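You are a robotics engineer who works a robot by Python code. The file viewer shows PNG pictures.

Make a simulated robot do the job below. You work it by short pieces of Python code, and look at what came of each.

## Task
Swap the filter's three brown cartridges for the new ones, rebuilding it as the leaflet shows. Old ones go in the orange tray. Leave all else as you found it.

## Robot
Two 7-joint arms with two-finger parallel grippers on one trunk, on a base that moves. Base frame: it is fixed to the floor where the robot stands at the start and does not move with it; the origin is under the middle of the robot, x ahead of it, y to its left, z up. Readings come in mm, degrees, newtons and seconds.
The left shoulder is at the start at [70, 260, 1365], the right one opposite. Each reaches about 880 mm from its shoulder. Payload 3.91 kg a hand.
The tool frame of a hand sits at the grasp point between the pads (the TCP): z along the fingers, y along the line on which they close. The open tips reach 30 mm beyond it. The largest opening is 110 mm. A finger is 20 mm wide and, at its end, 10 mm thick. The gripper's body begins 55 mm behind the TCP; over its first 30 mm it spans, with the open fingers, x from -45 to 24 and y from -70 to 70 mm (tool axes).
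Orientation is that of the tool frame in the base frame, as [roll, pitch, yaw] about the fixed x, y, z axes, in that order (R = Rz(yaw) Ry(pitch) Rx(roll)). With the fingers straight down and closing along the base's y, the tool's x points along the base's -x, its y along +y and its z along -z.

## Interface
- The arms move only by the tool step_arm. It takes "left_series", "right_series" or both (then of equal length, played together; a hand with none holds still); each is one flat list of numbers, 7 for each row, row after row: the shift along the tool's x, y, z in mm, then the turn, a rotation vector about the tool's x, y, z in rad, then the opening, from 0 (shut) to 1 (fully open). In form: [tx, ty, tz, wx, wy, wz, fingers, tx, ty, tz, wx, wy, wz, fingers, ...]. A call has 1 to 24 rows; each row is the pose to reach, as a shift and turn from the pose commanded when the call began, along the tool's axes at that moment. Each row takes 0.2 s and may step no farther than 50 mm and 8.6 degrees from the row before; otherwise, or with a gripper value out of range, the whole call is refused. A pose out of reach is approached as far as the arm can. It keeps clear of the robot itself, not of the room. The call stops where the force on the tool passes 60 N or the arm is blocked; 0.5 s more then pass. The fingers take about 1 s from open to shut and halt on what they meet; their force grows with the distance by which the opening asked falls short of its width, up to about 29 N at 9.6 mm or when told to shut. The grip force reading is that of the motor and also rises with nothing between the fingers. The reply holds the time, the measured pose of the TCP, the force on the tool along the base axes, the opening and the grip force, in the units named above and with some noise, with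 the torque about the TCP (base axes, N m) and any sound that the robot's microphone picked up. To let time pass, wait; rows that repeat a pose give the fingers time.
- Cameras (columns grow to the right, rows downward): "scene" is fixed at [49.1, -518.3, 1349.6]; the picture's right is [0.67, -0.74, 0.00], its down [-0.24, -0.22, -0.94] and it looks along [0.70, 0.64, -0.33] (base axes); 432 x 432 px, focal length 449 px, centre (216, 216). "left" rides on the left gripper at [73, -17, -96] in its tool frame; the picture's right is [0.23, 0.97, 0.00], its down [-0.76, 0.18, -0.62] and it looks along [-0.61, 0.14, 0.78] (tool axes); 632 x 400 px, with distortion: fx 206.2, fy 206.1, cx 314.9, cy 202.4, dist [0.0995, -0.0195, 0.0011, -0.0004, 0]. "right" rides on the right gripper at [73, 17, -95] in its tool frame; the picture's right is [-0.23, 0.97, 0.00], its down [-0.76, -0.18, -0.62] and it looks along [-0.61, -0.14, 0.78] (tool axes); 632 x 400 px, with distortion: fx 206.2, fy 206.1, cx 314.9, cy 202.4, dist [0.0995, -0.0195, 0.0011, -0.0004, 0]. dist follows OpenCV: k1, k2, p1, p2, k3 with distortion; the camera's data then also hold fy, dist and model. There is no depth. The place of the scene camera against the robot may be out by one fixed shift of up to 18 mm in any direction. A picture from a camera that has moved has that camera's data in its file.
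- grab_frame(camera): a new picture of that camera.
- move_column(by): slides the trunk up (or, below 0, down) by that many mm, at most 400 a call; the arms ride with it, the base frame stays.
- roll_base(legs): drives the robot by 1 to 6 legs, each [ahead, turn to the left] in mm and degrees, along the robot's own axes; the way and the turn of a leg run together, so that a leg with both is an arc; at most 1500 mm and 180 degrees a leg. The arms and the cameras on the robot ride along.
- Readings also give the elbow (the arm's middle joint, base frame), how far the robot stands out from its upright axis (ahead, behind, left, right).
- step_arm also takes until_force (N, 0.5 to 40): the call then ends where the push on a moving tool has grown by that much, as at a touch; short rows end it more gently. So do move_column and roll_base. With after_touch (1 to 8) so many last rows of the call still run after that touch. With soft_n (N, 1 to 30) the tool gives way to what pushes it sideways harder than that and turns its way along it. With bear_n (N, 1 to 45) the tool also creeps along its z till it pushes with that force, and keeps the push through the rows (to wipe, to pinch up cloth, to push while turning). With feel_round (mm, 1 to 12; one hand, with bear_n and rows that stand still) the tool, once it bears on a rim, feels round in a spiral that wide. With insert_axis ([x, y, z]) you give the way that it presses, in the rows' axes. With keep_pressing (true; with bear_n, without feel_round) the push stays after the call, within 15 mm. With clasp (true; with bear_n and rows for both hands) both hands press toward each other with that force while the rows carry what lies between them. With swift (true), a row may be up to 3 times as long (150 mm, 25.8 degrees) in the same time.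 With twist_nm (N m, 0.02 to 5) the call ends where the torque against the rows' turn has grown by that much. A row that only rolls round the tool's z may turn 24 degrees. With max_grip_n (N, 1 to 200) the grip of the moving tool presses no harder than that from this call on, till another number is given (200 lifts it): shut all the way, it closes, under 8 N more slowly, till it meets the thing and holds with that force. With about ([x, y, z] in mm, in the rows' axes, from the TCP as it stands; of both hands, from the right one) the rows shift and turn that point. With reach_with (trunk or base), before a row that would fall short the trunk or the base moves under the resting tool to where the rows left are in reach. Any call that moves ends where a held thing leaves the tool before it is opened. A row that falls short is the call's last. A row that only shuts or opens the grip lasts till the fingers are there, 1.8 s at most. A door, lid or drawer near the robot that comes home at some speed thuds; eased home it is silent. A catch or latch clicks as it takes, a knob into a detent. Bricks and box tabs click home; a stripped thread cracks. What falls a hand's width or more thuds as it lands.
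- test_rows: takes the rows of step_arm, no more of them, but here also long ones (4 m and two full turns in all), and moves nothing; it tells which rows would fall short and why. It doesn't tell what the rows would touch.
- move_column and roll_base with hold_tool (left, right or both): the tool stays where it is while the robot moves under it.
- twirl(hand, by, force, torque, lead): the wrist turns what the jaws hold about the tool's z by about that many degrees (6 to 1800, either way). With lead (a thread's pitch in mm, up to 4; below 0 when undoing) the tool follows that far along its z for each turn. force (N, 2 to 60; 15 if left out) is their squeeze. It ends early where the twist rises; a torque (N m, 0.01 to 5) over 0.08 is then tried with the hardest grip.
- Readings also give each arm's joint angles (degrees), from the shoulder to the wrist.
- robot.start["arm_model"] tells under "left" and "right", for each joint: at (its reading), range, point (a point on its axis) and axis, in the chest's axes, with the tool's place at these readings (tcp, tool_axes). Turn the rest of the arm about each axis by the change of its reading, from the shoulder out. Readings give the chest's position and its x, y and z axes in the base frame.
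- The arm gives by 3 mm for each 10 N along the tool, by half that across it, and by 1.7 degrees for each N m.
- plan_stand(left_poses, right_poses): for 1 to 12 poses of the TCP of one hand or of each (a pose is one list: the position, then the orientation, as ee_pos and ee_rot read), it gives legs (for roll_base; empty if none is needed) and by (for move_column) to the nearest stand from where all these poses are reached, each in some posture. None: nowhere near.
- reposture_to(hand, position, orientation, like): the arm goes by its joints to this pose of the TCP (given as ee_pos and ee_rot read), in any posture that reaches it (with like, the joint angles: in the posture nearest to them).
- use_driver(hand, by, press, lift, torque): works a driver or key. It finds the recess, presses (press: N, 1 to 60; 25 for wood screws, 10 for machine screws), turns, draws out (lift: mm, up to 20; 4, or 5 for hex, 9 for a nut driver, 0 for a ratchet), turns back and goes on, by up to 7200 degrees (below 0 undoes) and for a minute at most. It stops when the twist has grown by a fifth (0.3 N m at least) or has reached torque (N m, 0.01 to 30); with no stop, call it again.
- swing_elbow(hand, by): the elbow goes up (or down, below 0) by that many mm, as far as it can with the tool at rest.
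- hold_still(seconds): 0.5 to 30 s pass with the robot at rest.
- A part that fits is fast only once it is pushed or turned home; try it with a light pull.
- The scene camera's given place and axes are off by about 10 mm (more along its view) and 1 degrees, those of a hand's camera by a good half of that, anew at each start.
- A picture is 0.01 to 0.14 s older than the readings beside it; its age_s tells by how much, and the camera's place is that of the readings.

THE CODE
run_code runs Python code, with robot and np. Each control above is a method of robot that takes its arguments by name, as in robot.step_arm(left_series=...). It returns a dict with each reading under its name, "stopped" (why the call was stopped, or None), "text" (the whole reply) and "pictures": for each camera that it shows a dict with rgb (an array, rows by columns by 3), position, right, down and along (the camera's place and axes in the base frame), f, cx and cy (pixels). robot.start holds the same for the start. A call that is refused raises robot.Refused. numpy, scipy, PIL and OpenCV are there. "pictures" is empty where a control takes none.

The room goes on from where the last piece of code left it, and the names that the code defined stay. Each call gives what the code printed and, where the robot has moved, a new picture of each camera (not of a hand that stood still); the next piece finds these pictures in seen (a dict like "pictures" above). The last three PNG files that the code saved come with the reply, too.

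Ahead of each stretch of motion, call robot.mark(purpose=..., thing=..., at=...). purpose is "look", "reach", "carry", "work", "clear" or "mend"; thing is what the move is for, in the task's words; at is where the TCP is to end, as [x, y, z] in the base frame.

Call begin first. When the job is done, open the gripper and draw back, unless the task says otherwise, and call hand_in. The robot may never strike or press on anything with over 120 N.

Request:
begin()

```text
The code runs in /workdir/runs/start0.
t: 0.0
left_ee_pos: [550.2, 314.1, 1255.4]
left_ee_rot: [180.0, 0.0, 180.0]
left_wrist_force: [-0.1, 0.9, -0.1]
left_moment: [0.0, 0.0, 0.02]
left_grip_width: 109.8
left_grasp_force: 0.0
left_joint angles: [122.0, 35.2, -114.9, 92.5, -83.6, 25.4, 143.1]
left_elbow: [355.1, 456.6, 1527.5]
right_ee_pos: [378.8, -81.4, 1226.1]
right_ee_rot: [-180.0, -0.1, 180.0]
right_wrist_force: [0.0, 0.8, 0.0]
right_moment: [0.02, 0.04, -0.02]
right_grip_width: 110.1
right_grasp_force: 0.1
right_joint angles: [115.8, 13.5, -92.7, 127.8, -76.7, 21.7, -153.8]
right_elbow: [408.6, -316.9, 1528.9]
trunk travel left (down, up): [-875.0, 65.0]
robot x, y, heading: [1.6, -0.8, -0.2]
stands out: [603.0, 284.0, 536.0, 386.0]
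chest position: [0.5, -2.0, 1364.9]
chest axes: [[1.0, 0.0, -0.0002], [0.0, 1.0, -0.0001], [0.0002, 0.0001, 1.0]]
at 0 s; pictures: scene, right, left
```

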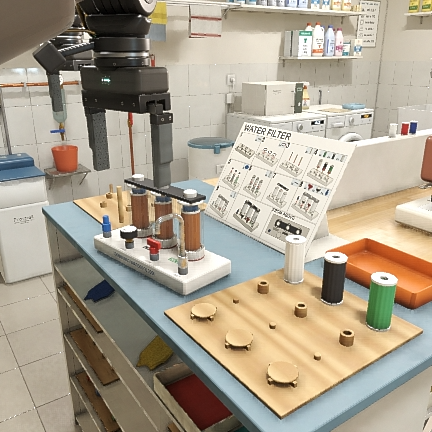

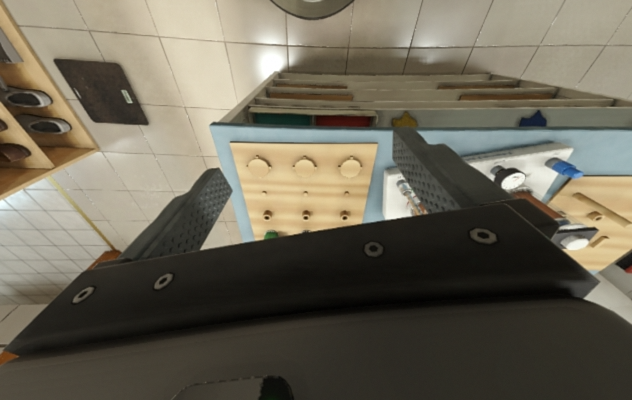

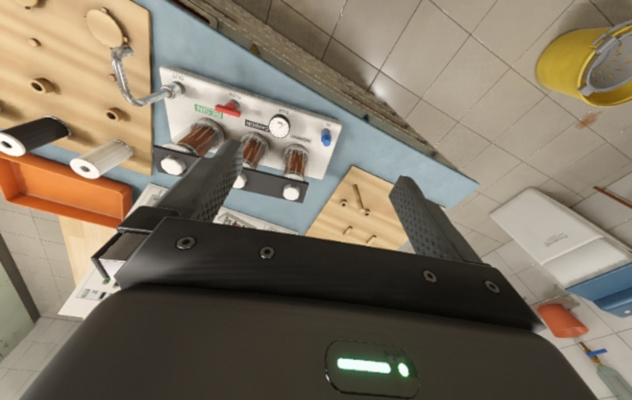

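```python
from PIL import Image
import cv2, json
print(robot.start.keys())
for k,v in robot.start['pictures'].items():
    print(k, {a:(b if a!='rgb' else b.shape) for a,b in v.items()})
print(json.dumps(robot.start['arm_model'], default=str))
def crop(img, box, s, name):
    im = Image.fromarray(np.asarray(img).astype(np.uint8)).crop(box)
    im = im.resize((int(im.width*s), int(im.height*s)), Image.LANCZOS)
    im.save(name)
P0 = robot.start['pictures']
crop(P0['scene']['rgb'], (0,0,432,432), 3, 'a.png')
crop(P0['scene']['rgb'], (195,110,365,270), 7, 'b.png')
crop(P0['scene']['rgb'], (65,160,245,310), 7, 'c.png')
```

```text
dict_keys(['stopped', 'text', 't', 'left_ee_pos', 'left_ee_rot', 'left_wrist_force', 'left_moment', 'left_grip_width', 'left_grasp_force', 'left_joint angles', 'left_elbow', 'right_ee_pos', 'right_ee_rot', 'right_wrist_force', 'right_moment', 'right_grip_width', 'right_grasp_force', 'right_joint angles', 'right_elbow', 'trunk travel left (down, up)', 'robot x, y, heading', 'stands out', 'chest position', 'chest axes', 'pictures', 'arm_model'])
scene {'position': array([  49.1, -518.3, 1349.6]), 'right': array([ 0.6725, -0.7401,  0.    ]), 'down': array([-0.2422, -0.22  , -0.945 ]), 'along': array([ 0.6994,  0.6355, -0.3272]), 'f': 449.3, 'cx': 216.0, 'cy': 216.0, 'age_s': 0.051, 'rgb': (432, 432, 3)}
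right {'position': array([ 305.6,  -63.4, 1322.8]), 'right': array([2.261e-01, 9.741e-01, 8.000e-04]), 'down': array([ 0.7625, -0.1775,  0.6222]), 'along': array([ 0.6062, -0.14  , -0.7829]), 'f': 206.2, 'cx': 314.9, 'cy': 202.4, 'fy': 206.1, 'dist': array([ 0.0995, -0.0195,  0.0011, -0.0004,  0.    ]), 'model': 'radial', 'age_s': 0.049, 'rgb': (400, 632, 3)}
left {'position': array([ 476.5,  298.7, 1351.5]), 'right': array([-2.282e-01,  9.736e-01, -5.000e-04]), 'down': array([0.7614, 0.1788, 0.6232]), 'along': array([ 0.6068,  0.1419, -0.7821]), 'f': 206.2, 'cx': 314.9, 'cy': 202.4, 'fy': 206.1, 'dist': array([ 0.0995, -0.0195,  0.0011, -0.0004,  0.    ]), 'model': 'radial', 'age_s': 0.031, 'rgb': (400, 632, 3)}
{"left": {"at": [121.99, 35.17, -114.93, 92.52, -83.65, 25.41, 143.07], "range": [[-66.0, 170.0], [-23.0, 147.0], [-147.0, 147.0], [2.0, 144.0], [-84.0, 84.0], [-115.0, 115.0], [-172.0, 172.0]], "point": [[69.7, 187.7, 0.1], [69.7, 260.0, 0.1], [148.4, 325.4, 49.3], [352.7, 455.0, 161.5], [522.5, 294.1, 151.7], [549.1, 314.0, 81.7], [549.1, 314.0, 26.7]], "axis": [[0.0, -1.0, -0.0001], [-0.5299, -0.0001, 0.8481], [-0.6932, -0.576, -0.4332], [0.2746, 0.3447, -0.8977], [-0.7219, -0.5428, -0.4293], [-0.6009, 0.7993, -0.0001], [-0.0002, 0.0, 1.0]], "slides": [false, false, false, false, false, false, false], "tcp": [549.2, 314.1, -108.3], "tool_axes": [[-1.0, 0.0, -0.0002], [0.0, 1.0, 0.0], [0.0002, 0.0, -1.0]]}, "right": {"at": [115.78, 13.54, -92.75, 127.76, -76.73, 21.74, -153.79], "range": [[-66.0, 170.0], [-23.0, 147.0], [-147.0, 147.0], [2.0, 144.0], [-84.0, 84.0], [-115.0, 115.0], [-172.0, 172.0]], "point": [[69.7, -187.9, 0.1], [69.7, -260.3, 0.1], [169.1, -286.9, 48.1], [408.2, -318.8, 161.9], [352.1, -94.6, 124.1], [377.8, -81.9, 52.1], [377.8, -81.9, -2.9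]], "axis": [[0.0, -1.0, -0.0001], [0.4351, 0.0001, -0.9004], [0.8754, -0.2341, 0.423], [-0.4245, 0.0465, 0.9042], [0.8337, 0.4095, 0.3703], [-0.4411, 0.8975, 0.0005], [-0.0003, 0.0005, -1.0]], "slides": [false, false, false, false, false, false, false], "tcp": [377.8, -81.8, -137.9], "tool_axes": [[-1.0, 0.0007, 0.0003], [0.0007, 1.0, 0.0005], [-0.0003, 0.0005, -1.0]]}}
at 0 s; pictures: a.png, b.png, c.png
```

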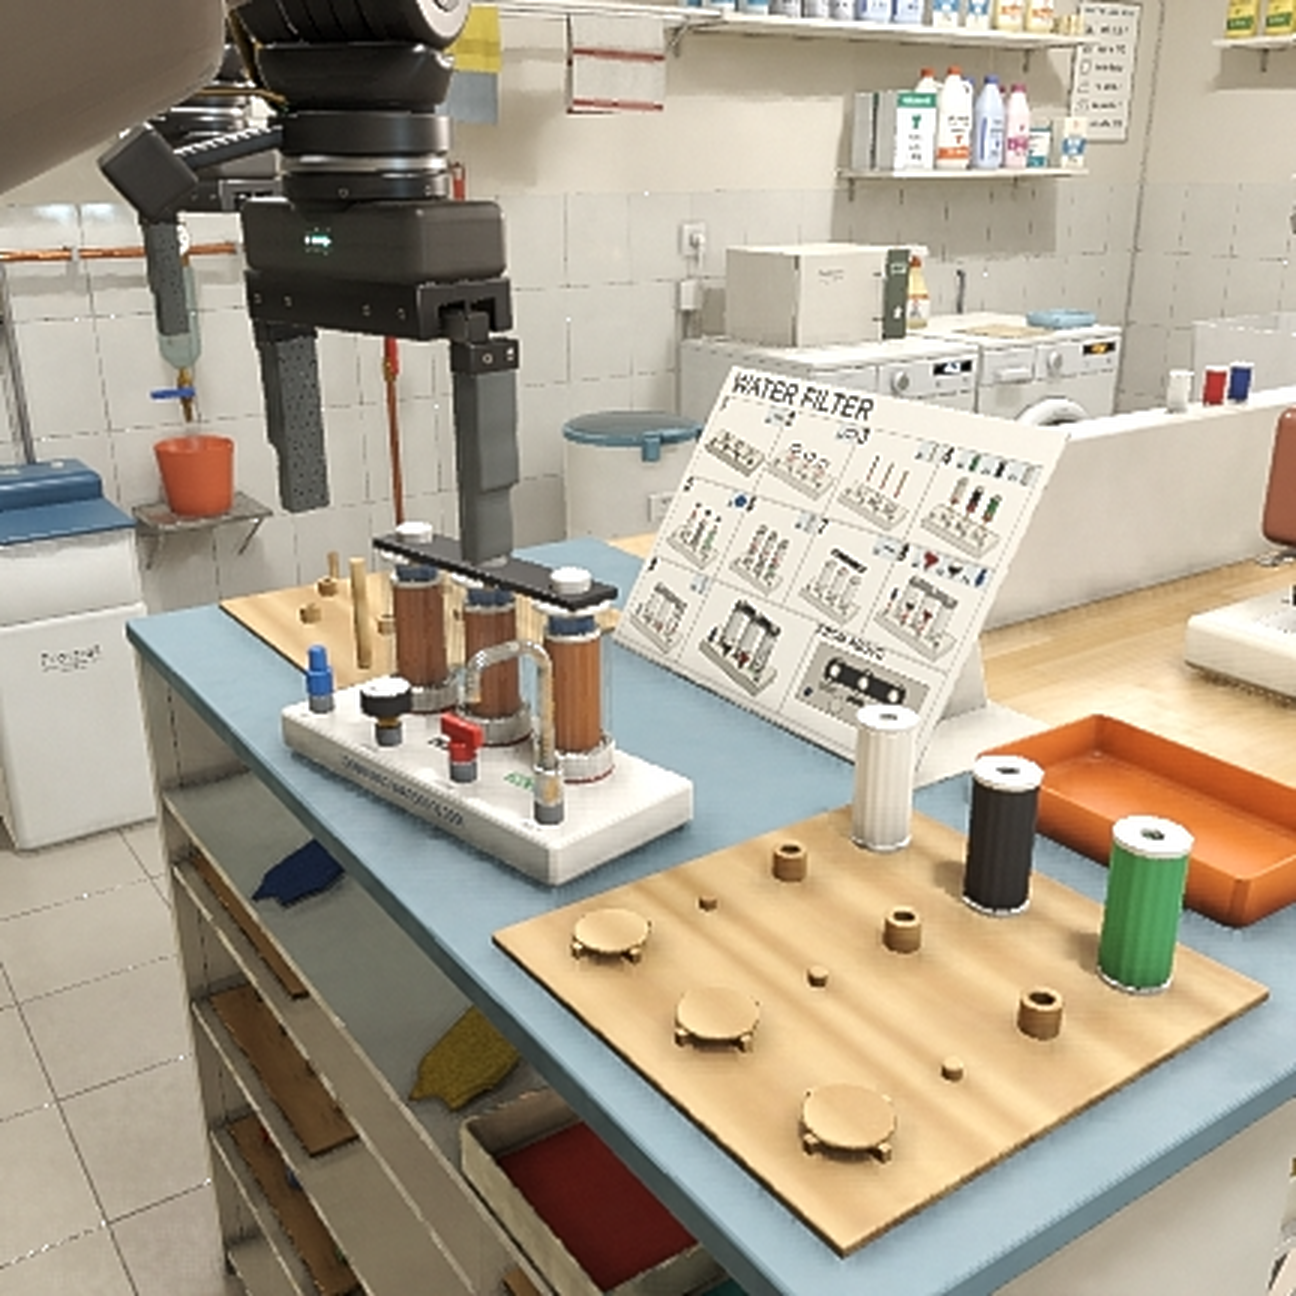

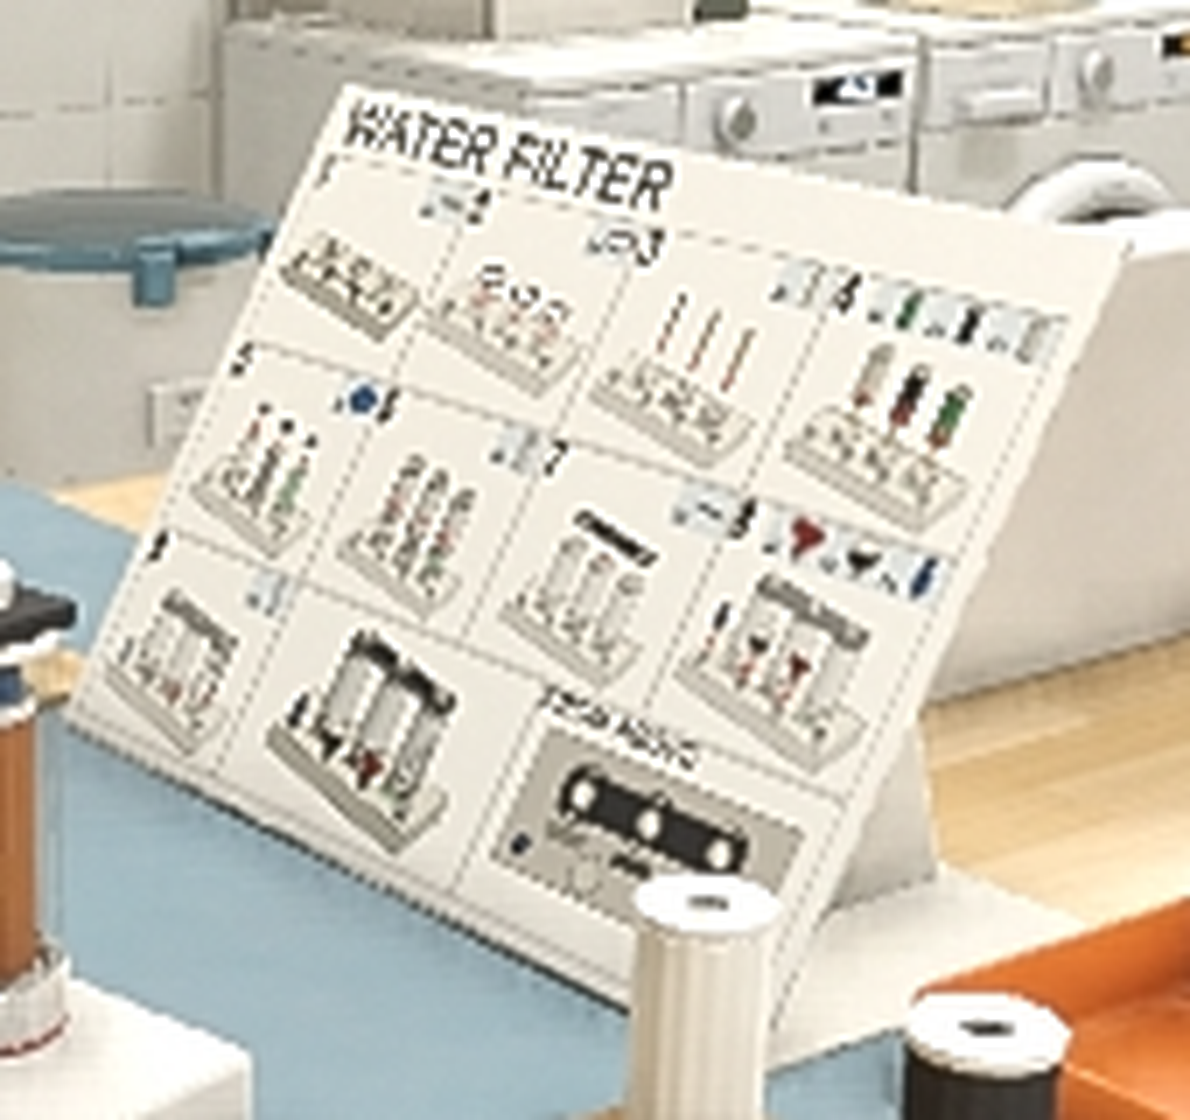

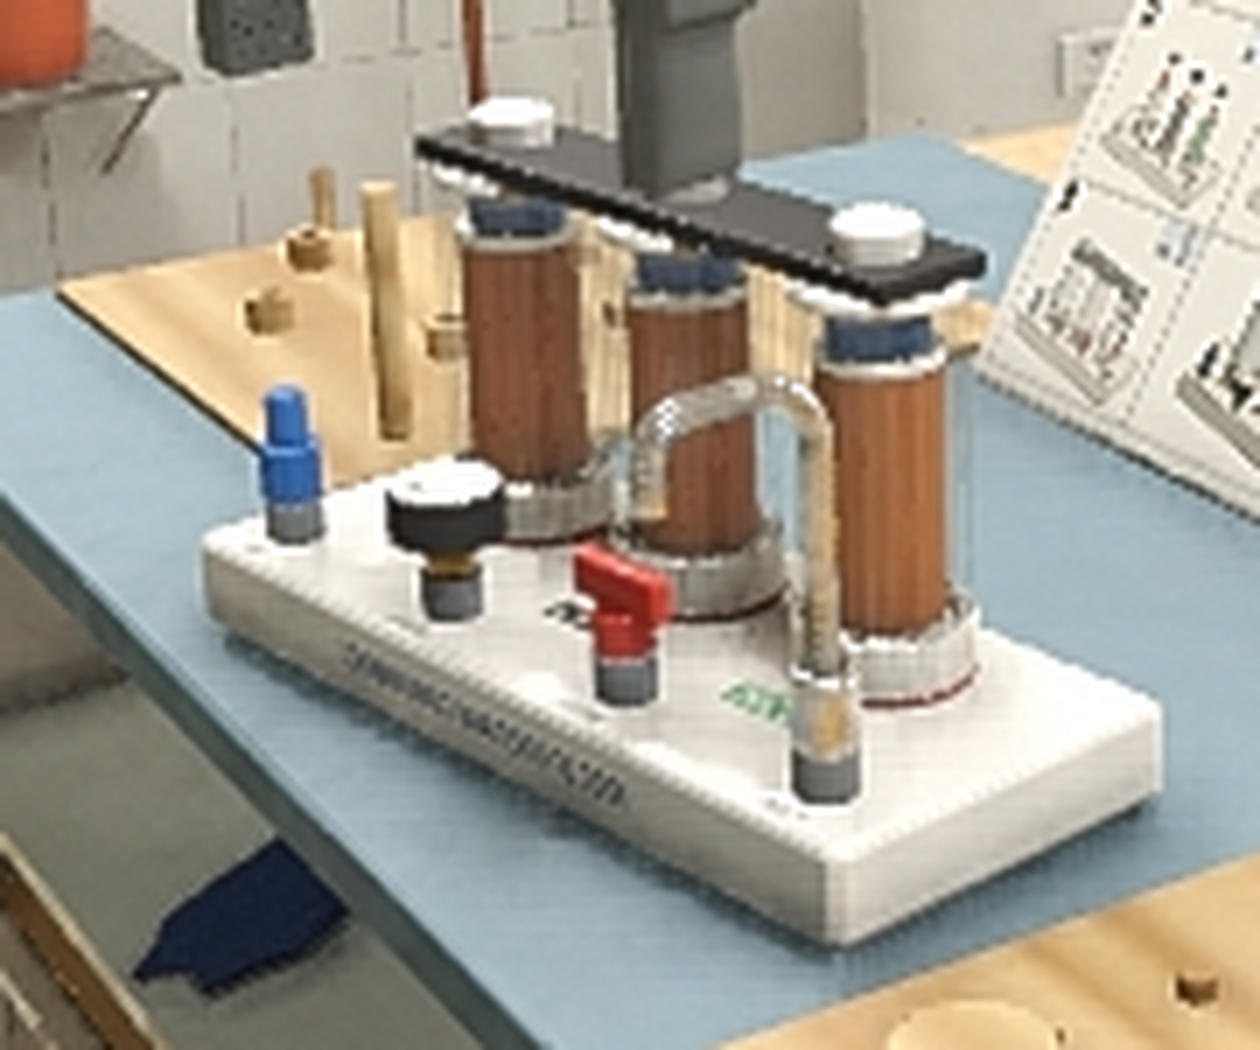

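```python
crop(P0['left']['rgb'], (130,40,380,240), 5, 'a.png')
crop(P0['left']['rgb'], (0,0,632,400), 2, 'b.png')
crop(P0['right']['rgb'], (200,110,632,290), 3.5, 'c.png')
```

```text
at 0 s; pictures: a.png, b.png, c.png
```

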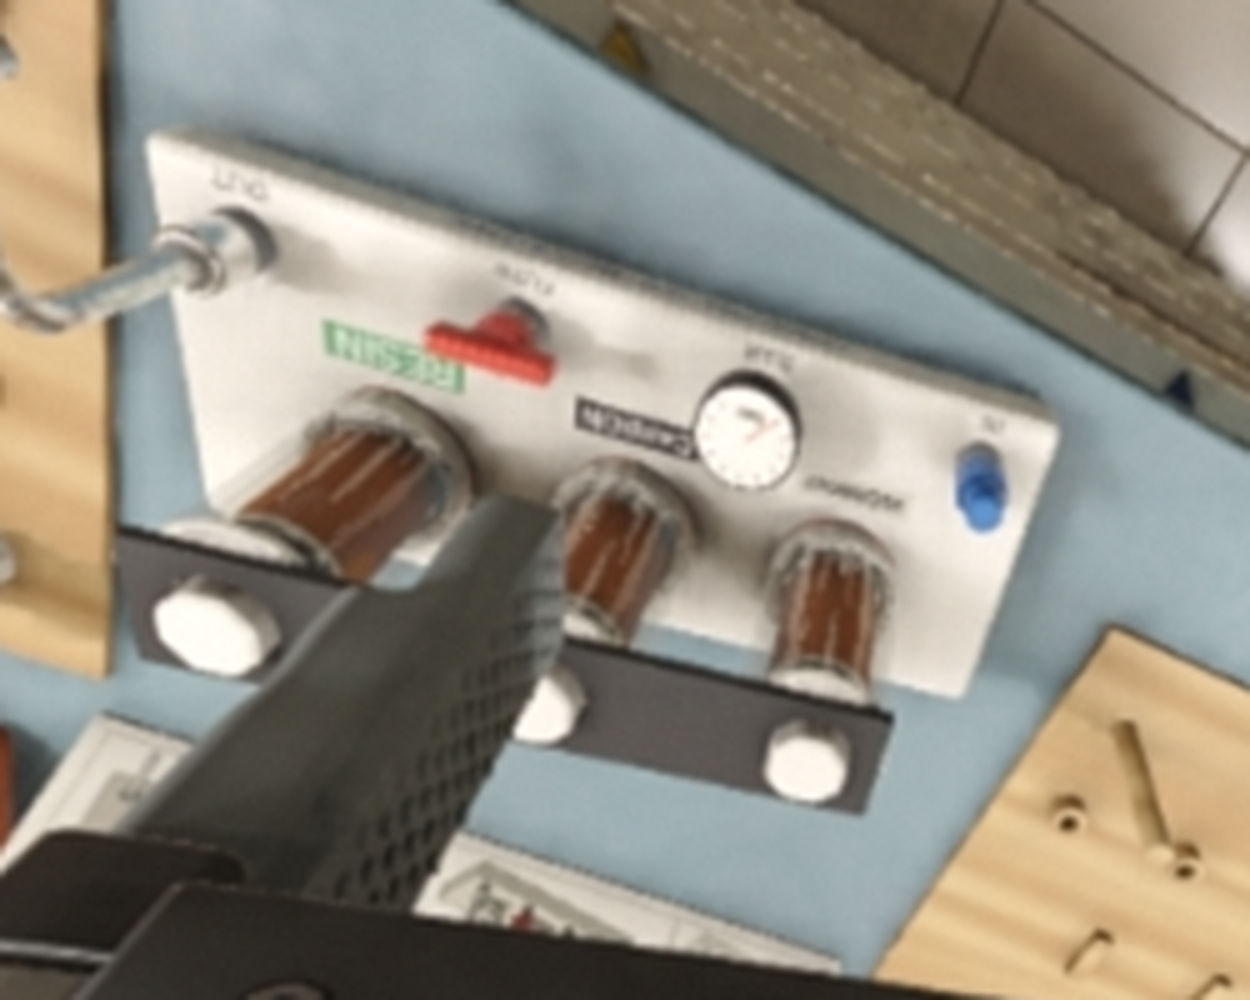

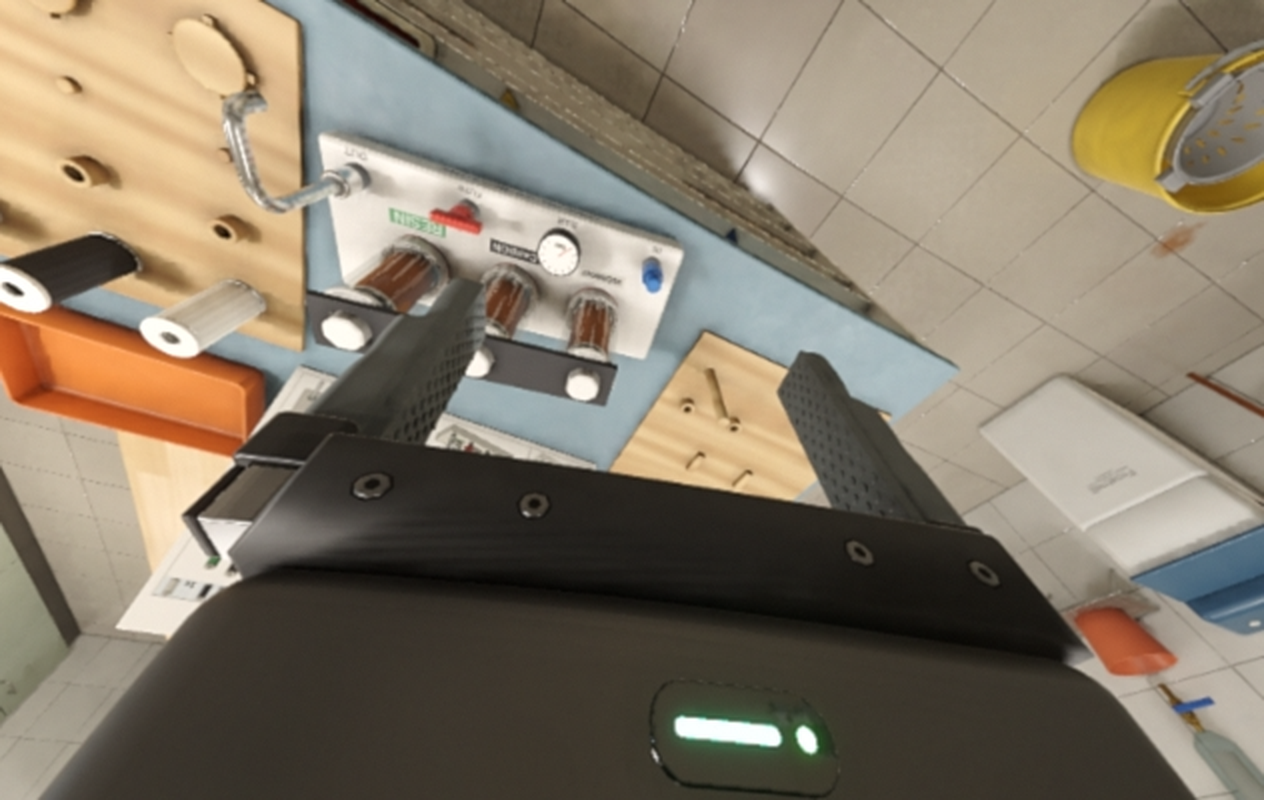

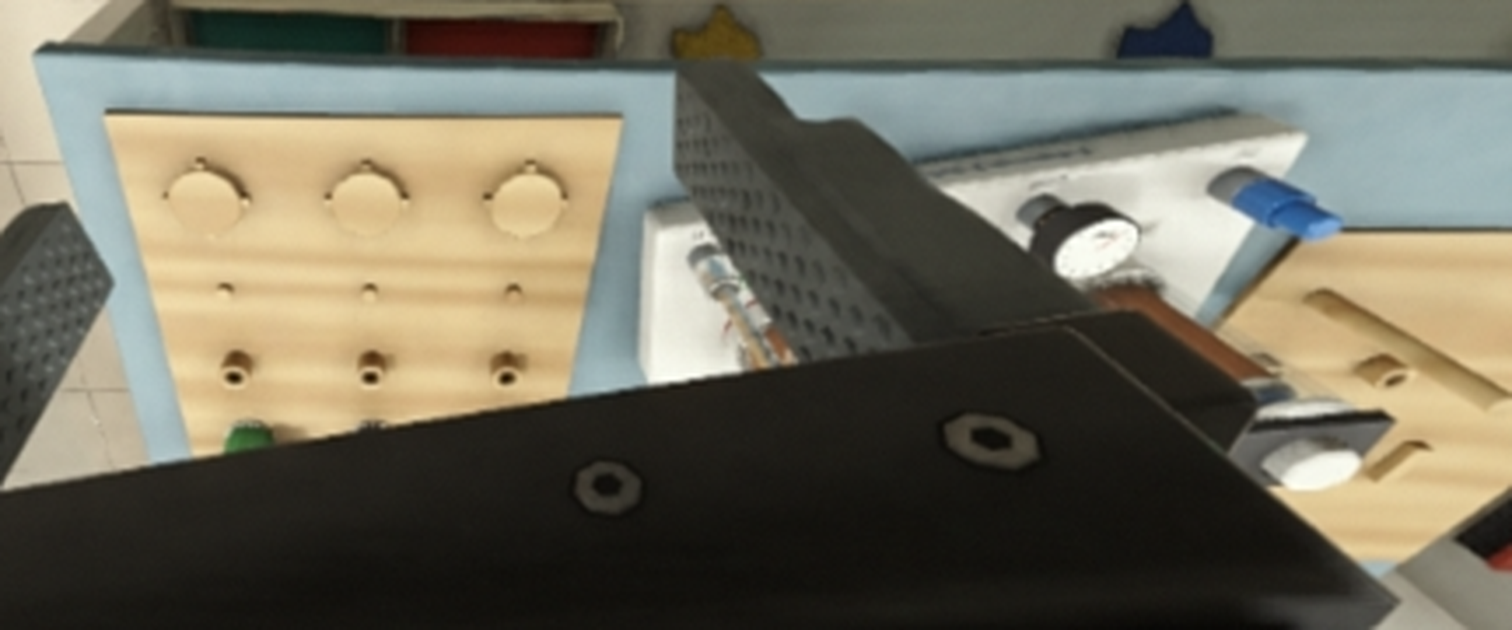

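```python
from scipy.spatial.transform import Rotation as Rot
from scipy.optimize import least_squares
np.set_printoptions(precision=1, suppress=True, linewidth=160)
def Kd(c):
    K=np.array([[c['f'],0,c['cx']],[0,c.get('fy',c['f']),c['cy']],[0,0,1.]])
    d=np.array(c.get('dist',np.zeros(5)),float)
    return K,d
def Rc(c): return np.array([c['right'],c['down'],c['along']],float)
def proj(c,P):
    P=np.atleast_2d(np.asarray(P,float)); K,d=Kd(c)
    X=(P-c['position'])@Rc(c).T
    x=X[:,0]/X[:,2]; y=X[:,1]/X[:,2]; r2=x*x+y*y
    k=1+d[0]*r2+d[1]*r2*r2+d[4]*r2**3
    xd=x*k+2*d[2]*x*y+d[3]*(r2+2*x*x); yd=y*k+d[2]*(r2+2*y*y)+2*d[3]*x*y
    return np.c_[K[0,0]*xd+K[0,2],K[1,1]*yd+K[1,2]]
def ray(c,uv):
    K,d=Kd(c)
    p=cv2.undistortPointsIter(np.array([[uv]],float),K,d,None,None,(3,100,1e-9))[0,0]
    v=np.array([p[0],p[1],1.])@Rc(c); return v/np.linalg.norm(v)
def onz(c,uv,z):
    v=ray(c,uv); o=np.array(c['position'],float); return o+v*(z-o[2])/v[2]
def tri(obs):
    A=np.zeros((3,3));b=np.zeros(3)
    for c,uv in obs:
        v=ray(c,uv);M=np.eye(3)-np.outer(v,v);A+=M;b+=M@c['position']
    p=np.linalg.solve(A,b)
    return p,[ (proj(c,p)[0]-uv).round(1).tolist() for c,uv in obs]
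S,L,Rr=P0['scene'],P0['left'],P0['right']
F={'inlet':[(S,(105.9,215.7)),(L,(326.6,142.4)),(Rr,(580,174.3))],
'gauge':[(S,(128.6,229)),(L,(279,127.4)),(Rr,(513.4,180.9))],
'k1':[(S,(138,176)),(L,(291.2,193.6)),(Rr,(577,243.7))],
'k3':[(S,(190.3,191.4)),(L,(172,166))],
'white':[(S,(296,238.8)),(L,(85,168.5))],
'black':[(S,(336,257)),(L,(8,145))],
'ped1':[(S,(204,310)),(L,(102,27)),(Rr,(350.5,168))],
'ped2':[(S,(239,337.5)),(Rr,(304.5,168.3))],
'ped3':[(S,(283,372)),(Rr,(258.3,167.7))],
'sock1':[(S,(263,283)),(L,(112,114.5)),(Rr,(344.5,217.7))],
'sock2':[(S,(301,305)),(L,(37,86.5)),(Rr,(306,217.5))],
'sock3':[(S,(347,333)),(Rr,(267,217.5))],
'boardc1':[(S,(164.5,312)),(Rr,(377.7,143.3))],
'boardc2':[(S,(281.5,415)),(Rr,(230.3,142.6))],
'tablecL':[(S,(42,207.5)),(L,(479,185))],
'basec':[(S,(94,237.5)),(L,(341.5,123)),(Rr,(573,149))],
'basec2':[(S,(184.5,283)),(L,(159.5,68))],
}
for k,o in F.items(): print(k,*tri(o))
```

```text
inlet [615.4 348.2 992.6] [[0.0, 4.3], [-2.4, -0.9], [10.3, 3.7]]
gauge [614.2 260.1 981. ] [[0.2, 4.9], [-3.3, -0.6], [9.2, 2.9]]
k1 [ 680.1  300.6 1083. ] [[0.2, 5.3], [-3.8, 1.4], [12.7, 4.0]]
k3 [ 675.1  131.4 1085.5] [[-3.0, 3.1], [-4.1, 5.1]]
white [ 778.5  -66.6 1000.4] [[-3.0, 3.8], [-4.5, 4.2]]
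black [ 759.1 -166.8  997.1] [[-3.1, 4.1], [-5.3, 4.2]]
ped1 [555.7 -26.6 913.5] [[-0.9, 6.6], [-8.9, -3.6], [5.3, 3.1]]
ped2 [ 516.4 -136.1  935.6] [[-3.0, 2.1], [-0.6, 2.6]]
ped3 [ 495.6 -232.5  932.8] [[-3.7, 2.8], [-0.6, 3.0]]
sock1 [693.6 -57.2 922.6] [[-0.1, 7.2], [-9.5, -0.6], [5.7, 2.0]]
sock2 [ 671.2 -157.7  923.1] [[-0.3, 7.7], [-12.0, -2.4], [5.3, 2.5]]
sock3 [ 627.1 -262.4  943.7] [[-3.0, 3.3], [-0.6, 2.7]]
boardc1 [498.5  18.2 928.3] [[-2.2, 1.0], [-0.8, 2.2]]
boardc2 [ 437.5 -269.5  920.5] [[-4.7, 3.3], [-0.6, 3.6]]
tablecL [660.5 743.3 926.9] [[2.4, -0.1], [3.2, -1.7]]
basec [594.8 373.6 938. ] [[0.4, 3.6], [-2.8, 0.0], [10.2, 1.0]]
basec2 [589.4  61.5 934.3] [[-2.0, 1.3], [-1.5, 2.4]]
at 0 s; pictures: none, as the robot has not moved
```

```python
for z in (895,905,915):
    print(z,'S bl',onz(S,(204.5,213),z),'S br',onz(S,(305,259),z),'L br',onz(L,(150.5,183),z),'L bl',onz(L,(298,233),z))
    print('   tray',[onz(S,p,z+30) for p in [(325.5,251),(367,238.5),(414,295)]], [onz(L,p,z+30) for p in [(131,187),(0,152),(122,225)]])
    print('   table S',[onz(S,p,z) for p in [(42,207.5),(195,179),(265,427),(432,358)]],'R',[onz(Rr,p,z) for p in [(210.5,125),(632,130)]],'L',[onz(L,p,z) for p in [(479,185),(170,0)]])
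print(tri([(S,(356.5,144.5)),(L,(58.5,314))]))
fr=[robot.grab_frame(camera='scene') for i in range(8)]
print(fr[0].keys())
Savg=np.mean([f['pictures']['scene']['rgb'].astype(float) for f in fr],0)
print(np.std([f['pictures']['scene']['rgb'].astype(float) for f in fr],0).mean(), fr[-1].get('t'))
crop(Savg,(195,110,365,270),7,'a.png')
crop(Savg,(150,220,432,432),4.5,'b.png')
```

```text
895 S bl [1017.8  410.9  895. ] S br [930.2  -9.1 895. ] L br [863.9 -34.8 895. ] L bl [964.9 357.5 895. ]
   tray [array([943.6, -54.3, 925. ]), array([1084.5,  -92.3,  925. ]), array([ 869.4, -285.4,  925. ])] [array([860.8, -56.9, 925. ]), array([ 824.8, -270. ,  925. ]), array([1001.9, -113.2,  925. ])]
   table S [array([701., 843., 895.]), array([1303.1,  736.3,  895. ]), array([ 437.7, -252.1,  895. ]), array([ 736.3, -365.6,  895. ])] R [array([ 398.1, -297.5,  895. ]), array([601.3, 485.6, 895. ])] L [array([680.5, 772.9, 895. ]), array([499.4,  79.3, 895. ])]
905 S bl [996.5 390.5 905. ] S br [910.8 -20.3 905. ] L br [855.5 -27.5 905. ] L bl [954.2 356.2 905. ]
   tray [array([922.6, -65.2, 935. ]), array([1060.1, -102.3,  935. ]), array([ 850.1, -290.8,  935. ])] [array([851.8, -48.5, 935. ]), array([ 816.6, -256.7,  935. ]), array([ 989.5, -103.5,  935. ])]
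   table S [array([686.6, 813.1, 905. ]), array([1275.5,  708.7,  905. ]), array([ 429.1, -258. ,  905. ]), array([ 721.2, -369. ,  905. ])] R [array([ 395.9, -292. ,  905. ]), array([594.4, 472.7, 905. ])] L [array([676. , 762.5, 905. ]), array([498.9,  84.1, 905. ])]
915 S bl [975.2 370.  915. ] S br [891.4 -31.5 915. ] L br [847.  -20.1 915. ] L bl [943.5 354.9 915. ]
   tray [array([901.5, -76.2, 945. ]), array([1035.7, -112.4,  945. ]), array([ 830.8, -296.3,  945. ])] [array([842.8, -40.2, 945. ]), array([ 808.4, -243.3,  945. ]), array([977.2, -93.9, 945. ])]
   table S [array([672.3, 783.1, 915. ]), array([1247.9,  681.1,  915. ]), array([ 420.6, -263.8,  915. ]), array([ 706.1, -372.4,  915. ])] R [array([ 393.8, -286.5,  915. ]), array([587.5, 459.9, 915. ])] L [array([671.6, 752.1, 915. ]), array([498.4,  88.9, 915. ])]
(array([1006.1,  -71.8, 1159.1]), [[-2.0, 5.1], [-6.8, 7.3]])
dict_keys(['stopped', 'text', 'taken', 'pictures'])
0.7717704568630903 None
at 0 s; pictures: a.png, b.png
```

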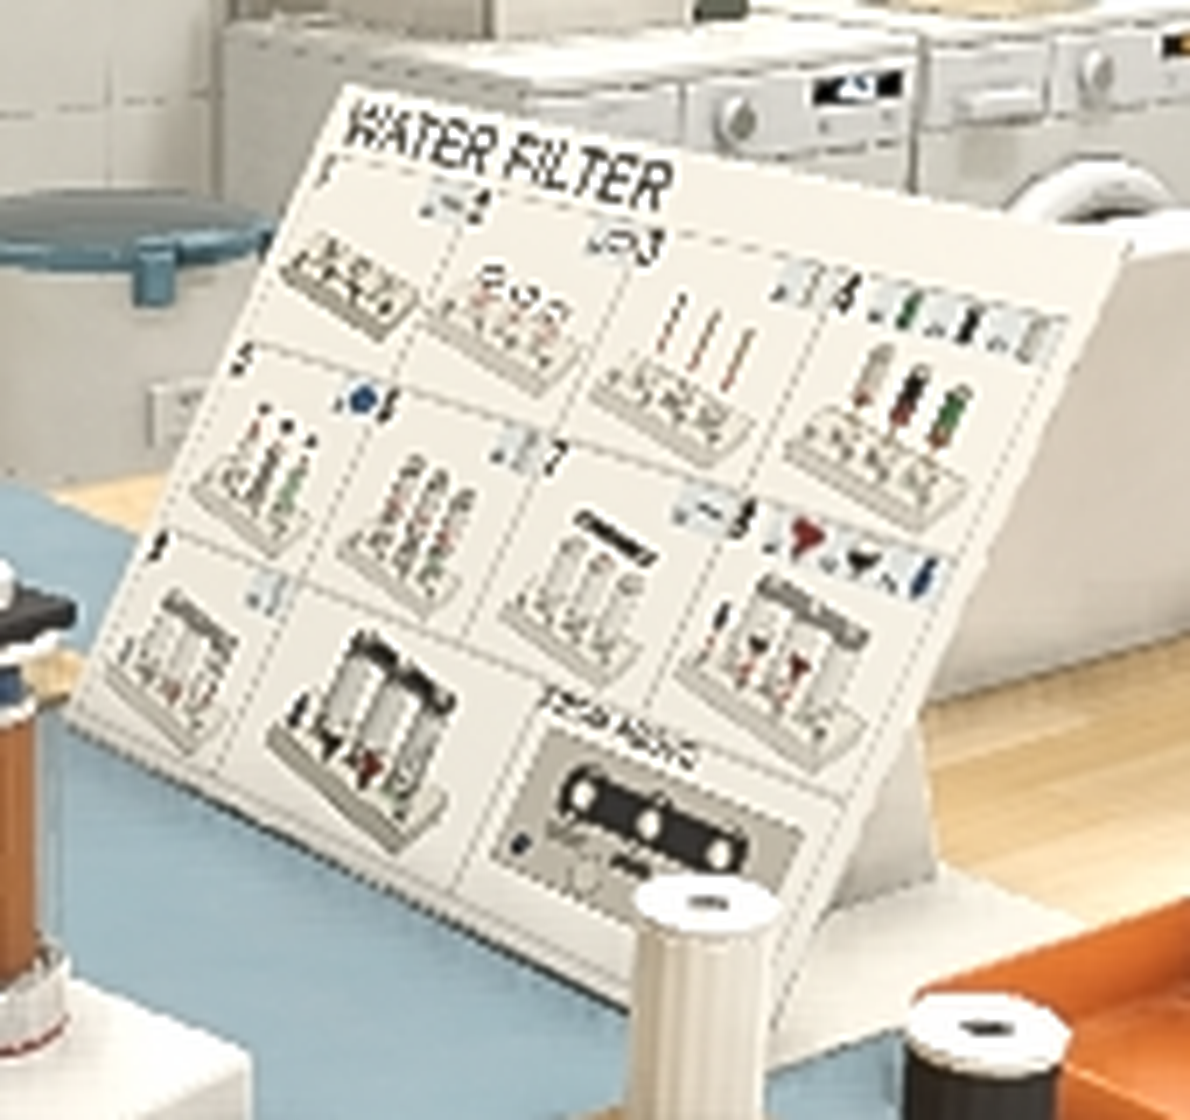

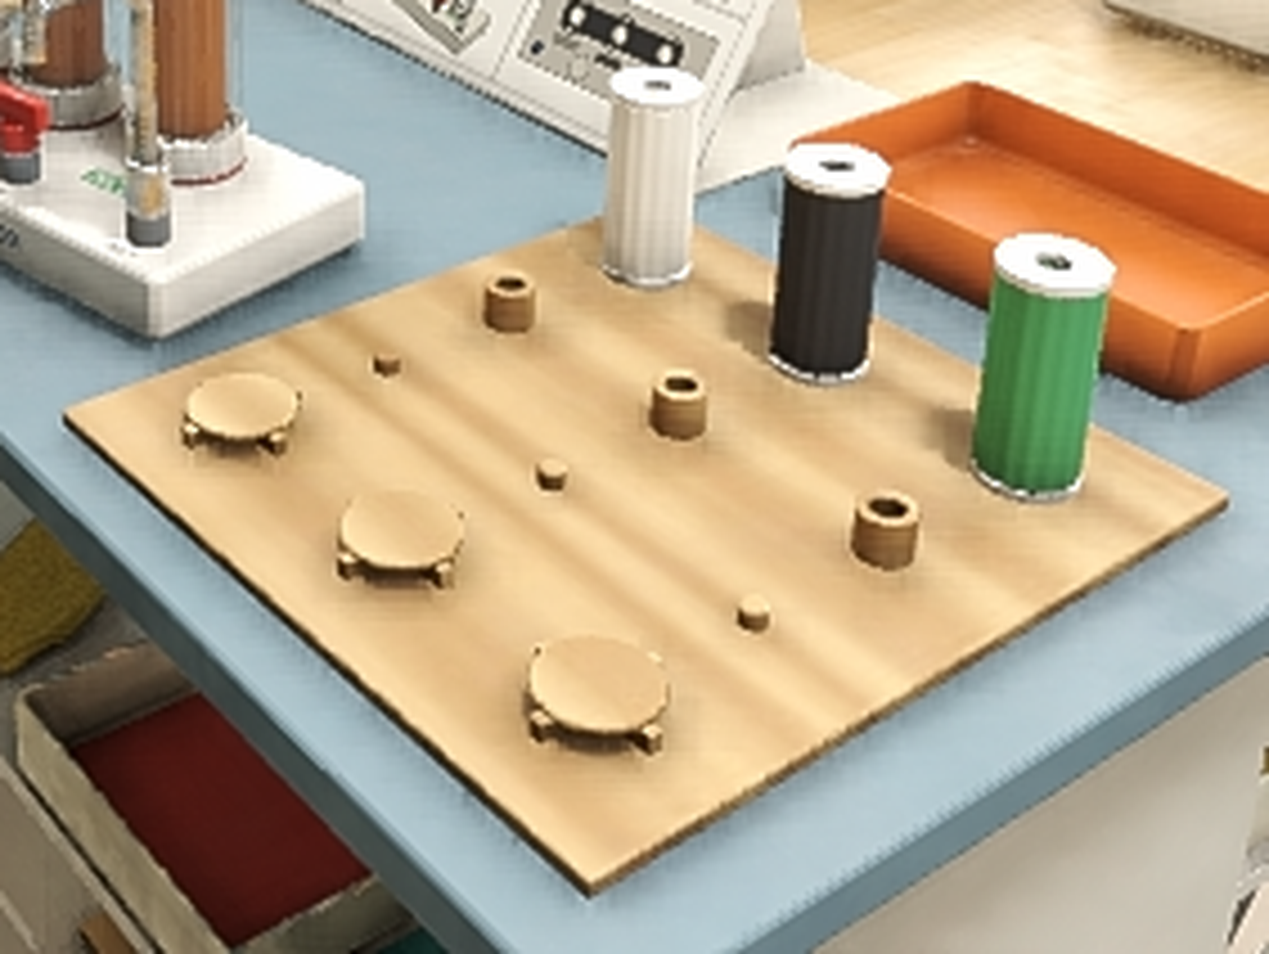

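```python
def RPY(r): return Rot.from_euler('xyz',r,degrees=True).as_matrix()
def toRPY(R): return Rot.from_matrix(R).as_euler('xyz',degrees=True)
def pose(rd,h): return np.array(rd[h+'_ee_pos'],float),RPY(rd[h+'_ee_rot'])
def avg(cam,n=6):
    fs=[robot.grab_frame(camera=cam)['pictures'][cam] for i in range(n)]
    c=dict(fs[-1]); c['rgb']=np.mean([f['rgb'].astype(float) for f in fs],0)
    for k in ('position','right','down','along'): c[k]=np.mean([f[k] for f in fs],0)
    c['sd']=np.std([f['position'] for f in fs],0)
    return c
from PIL import ImageDraw
def show(c,box,s,name,pts=None,lines=None,grid=0,gamma=1.0):
    a=np.clip(np.asarray(c['rgb'],float),0,255)
    if gamma!=1: a=255*(a/255)**gamma
    im=Image.fromarray(a.astype(np.uint8)).crop(box)
    im=im.resize((int(im.width*s),int(im.height*s)),Image.BICUBIC); d=ImageDraw.Draw(im)
    T=lambda uv:((uv[0]-box[0])*s,(uv[1]-box[1])*s)
    if grid:
        for u in range(int(np.ceil(box[0]/grid))*grid,box[2],grid):
            x=T((u,0))[0]; d.line([(x,0),(x,8)],fill=(255,0,255)); d.text((x+2,8),str(u),fill=(255,0,255))
        for v in range(int(np.ceil(box[1]/grid))*grid,box[3],grid):
            y=T((0,v))[1]; d.line([(0,y),(8,y)],fill=(255,0,255)); d.text((10,y-5),str(v),fill=(255,0,255))
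    if pts is not None:
        for uv in proj(c,pts):
            x,y=T(uv); d.line([(x-5,y),(x+5,y)],fill=(255,0,0)); d.line([(x,y-5),(x,y+5)],fill=(255,0,0))
    if lines is not None:
        for ln in lines: d.line([T(uv) for uv in proj(c,ln)],fill=(0,255,0))
    im.save(name)
for h,n in (('left','a.png'),('right','b.png')):
    c=avg(h); p,R=pose(robot.start,h)
    print(h,c['sd'],c['position'],R.T@(c['position']-p), (Rc(c)@R).round(4).tolist())
    ln=[]
    for sg in (-1,1):
        q=np.array([[10,55*sg,30],[-10,55*sg,30],[-10,65*sg,30],[10,65*sg,30],[10,55*sg,30],[10,55*sg,-50],[-10,55*sg,-50],[-10,55*sg,30]],float)
        ln.append(q@R.T+p)
    show(c,(150,110,490,280),4.4,n,lines=ln,grid=20,gamma=0.6)
print(onz(Rr,(312,19.5),200),onz(Rr,(312,19.5),300),onz(Rr,(275,3),200),onz(Rr,(352,3),200))
```

```text
left [0. 0. 0.] [ 476.5  298.7 1351.5] [ 73.7 -15.4 -96.1] [[0.2282, 0.9736, 0.0005], [-0.7614, 0.1788, -0.6232], [-0.6068, 0.1419, 0.7821]]
right [0. 0. 0.] [ 305.6  -63.4 1322.8] [ 73.4  18.  -96.6] [[-0.2261, 0.9741, -0.0012], [-0.7614, -0.1775, -0.6235], [-0.6076, -0.14, 0.7818]]
[274.2 -66.6 200. ] [277.  -66.3 300. ] [ 201.  -192.8  200. ] [266.6  91.  200. ]
at 0 s; pictures: a.png, b.png
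```

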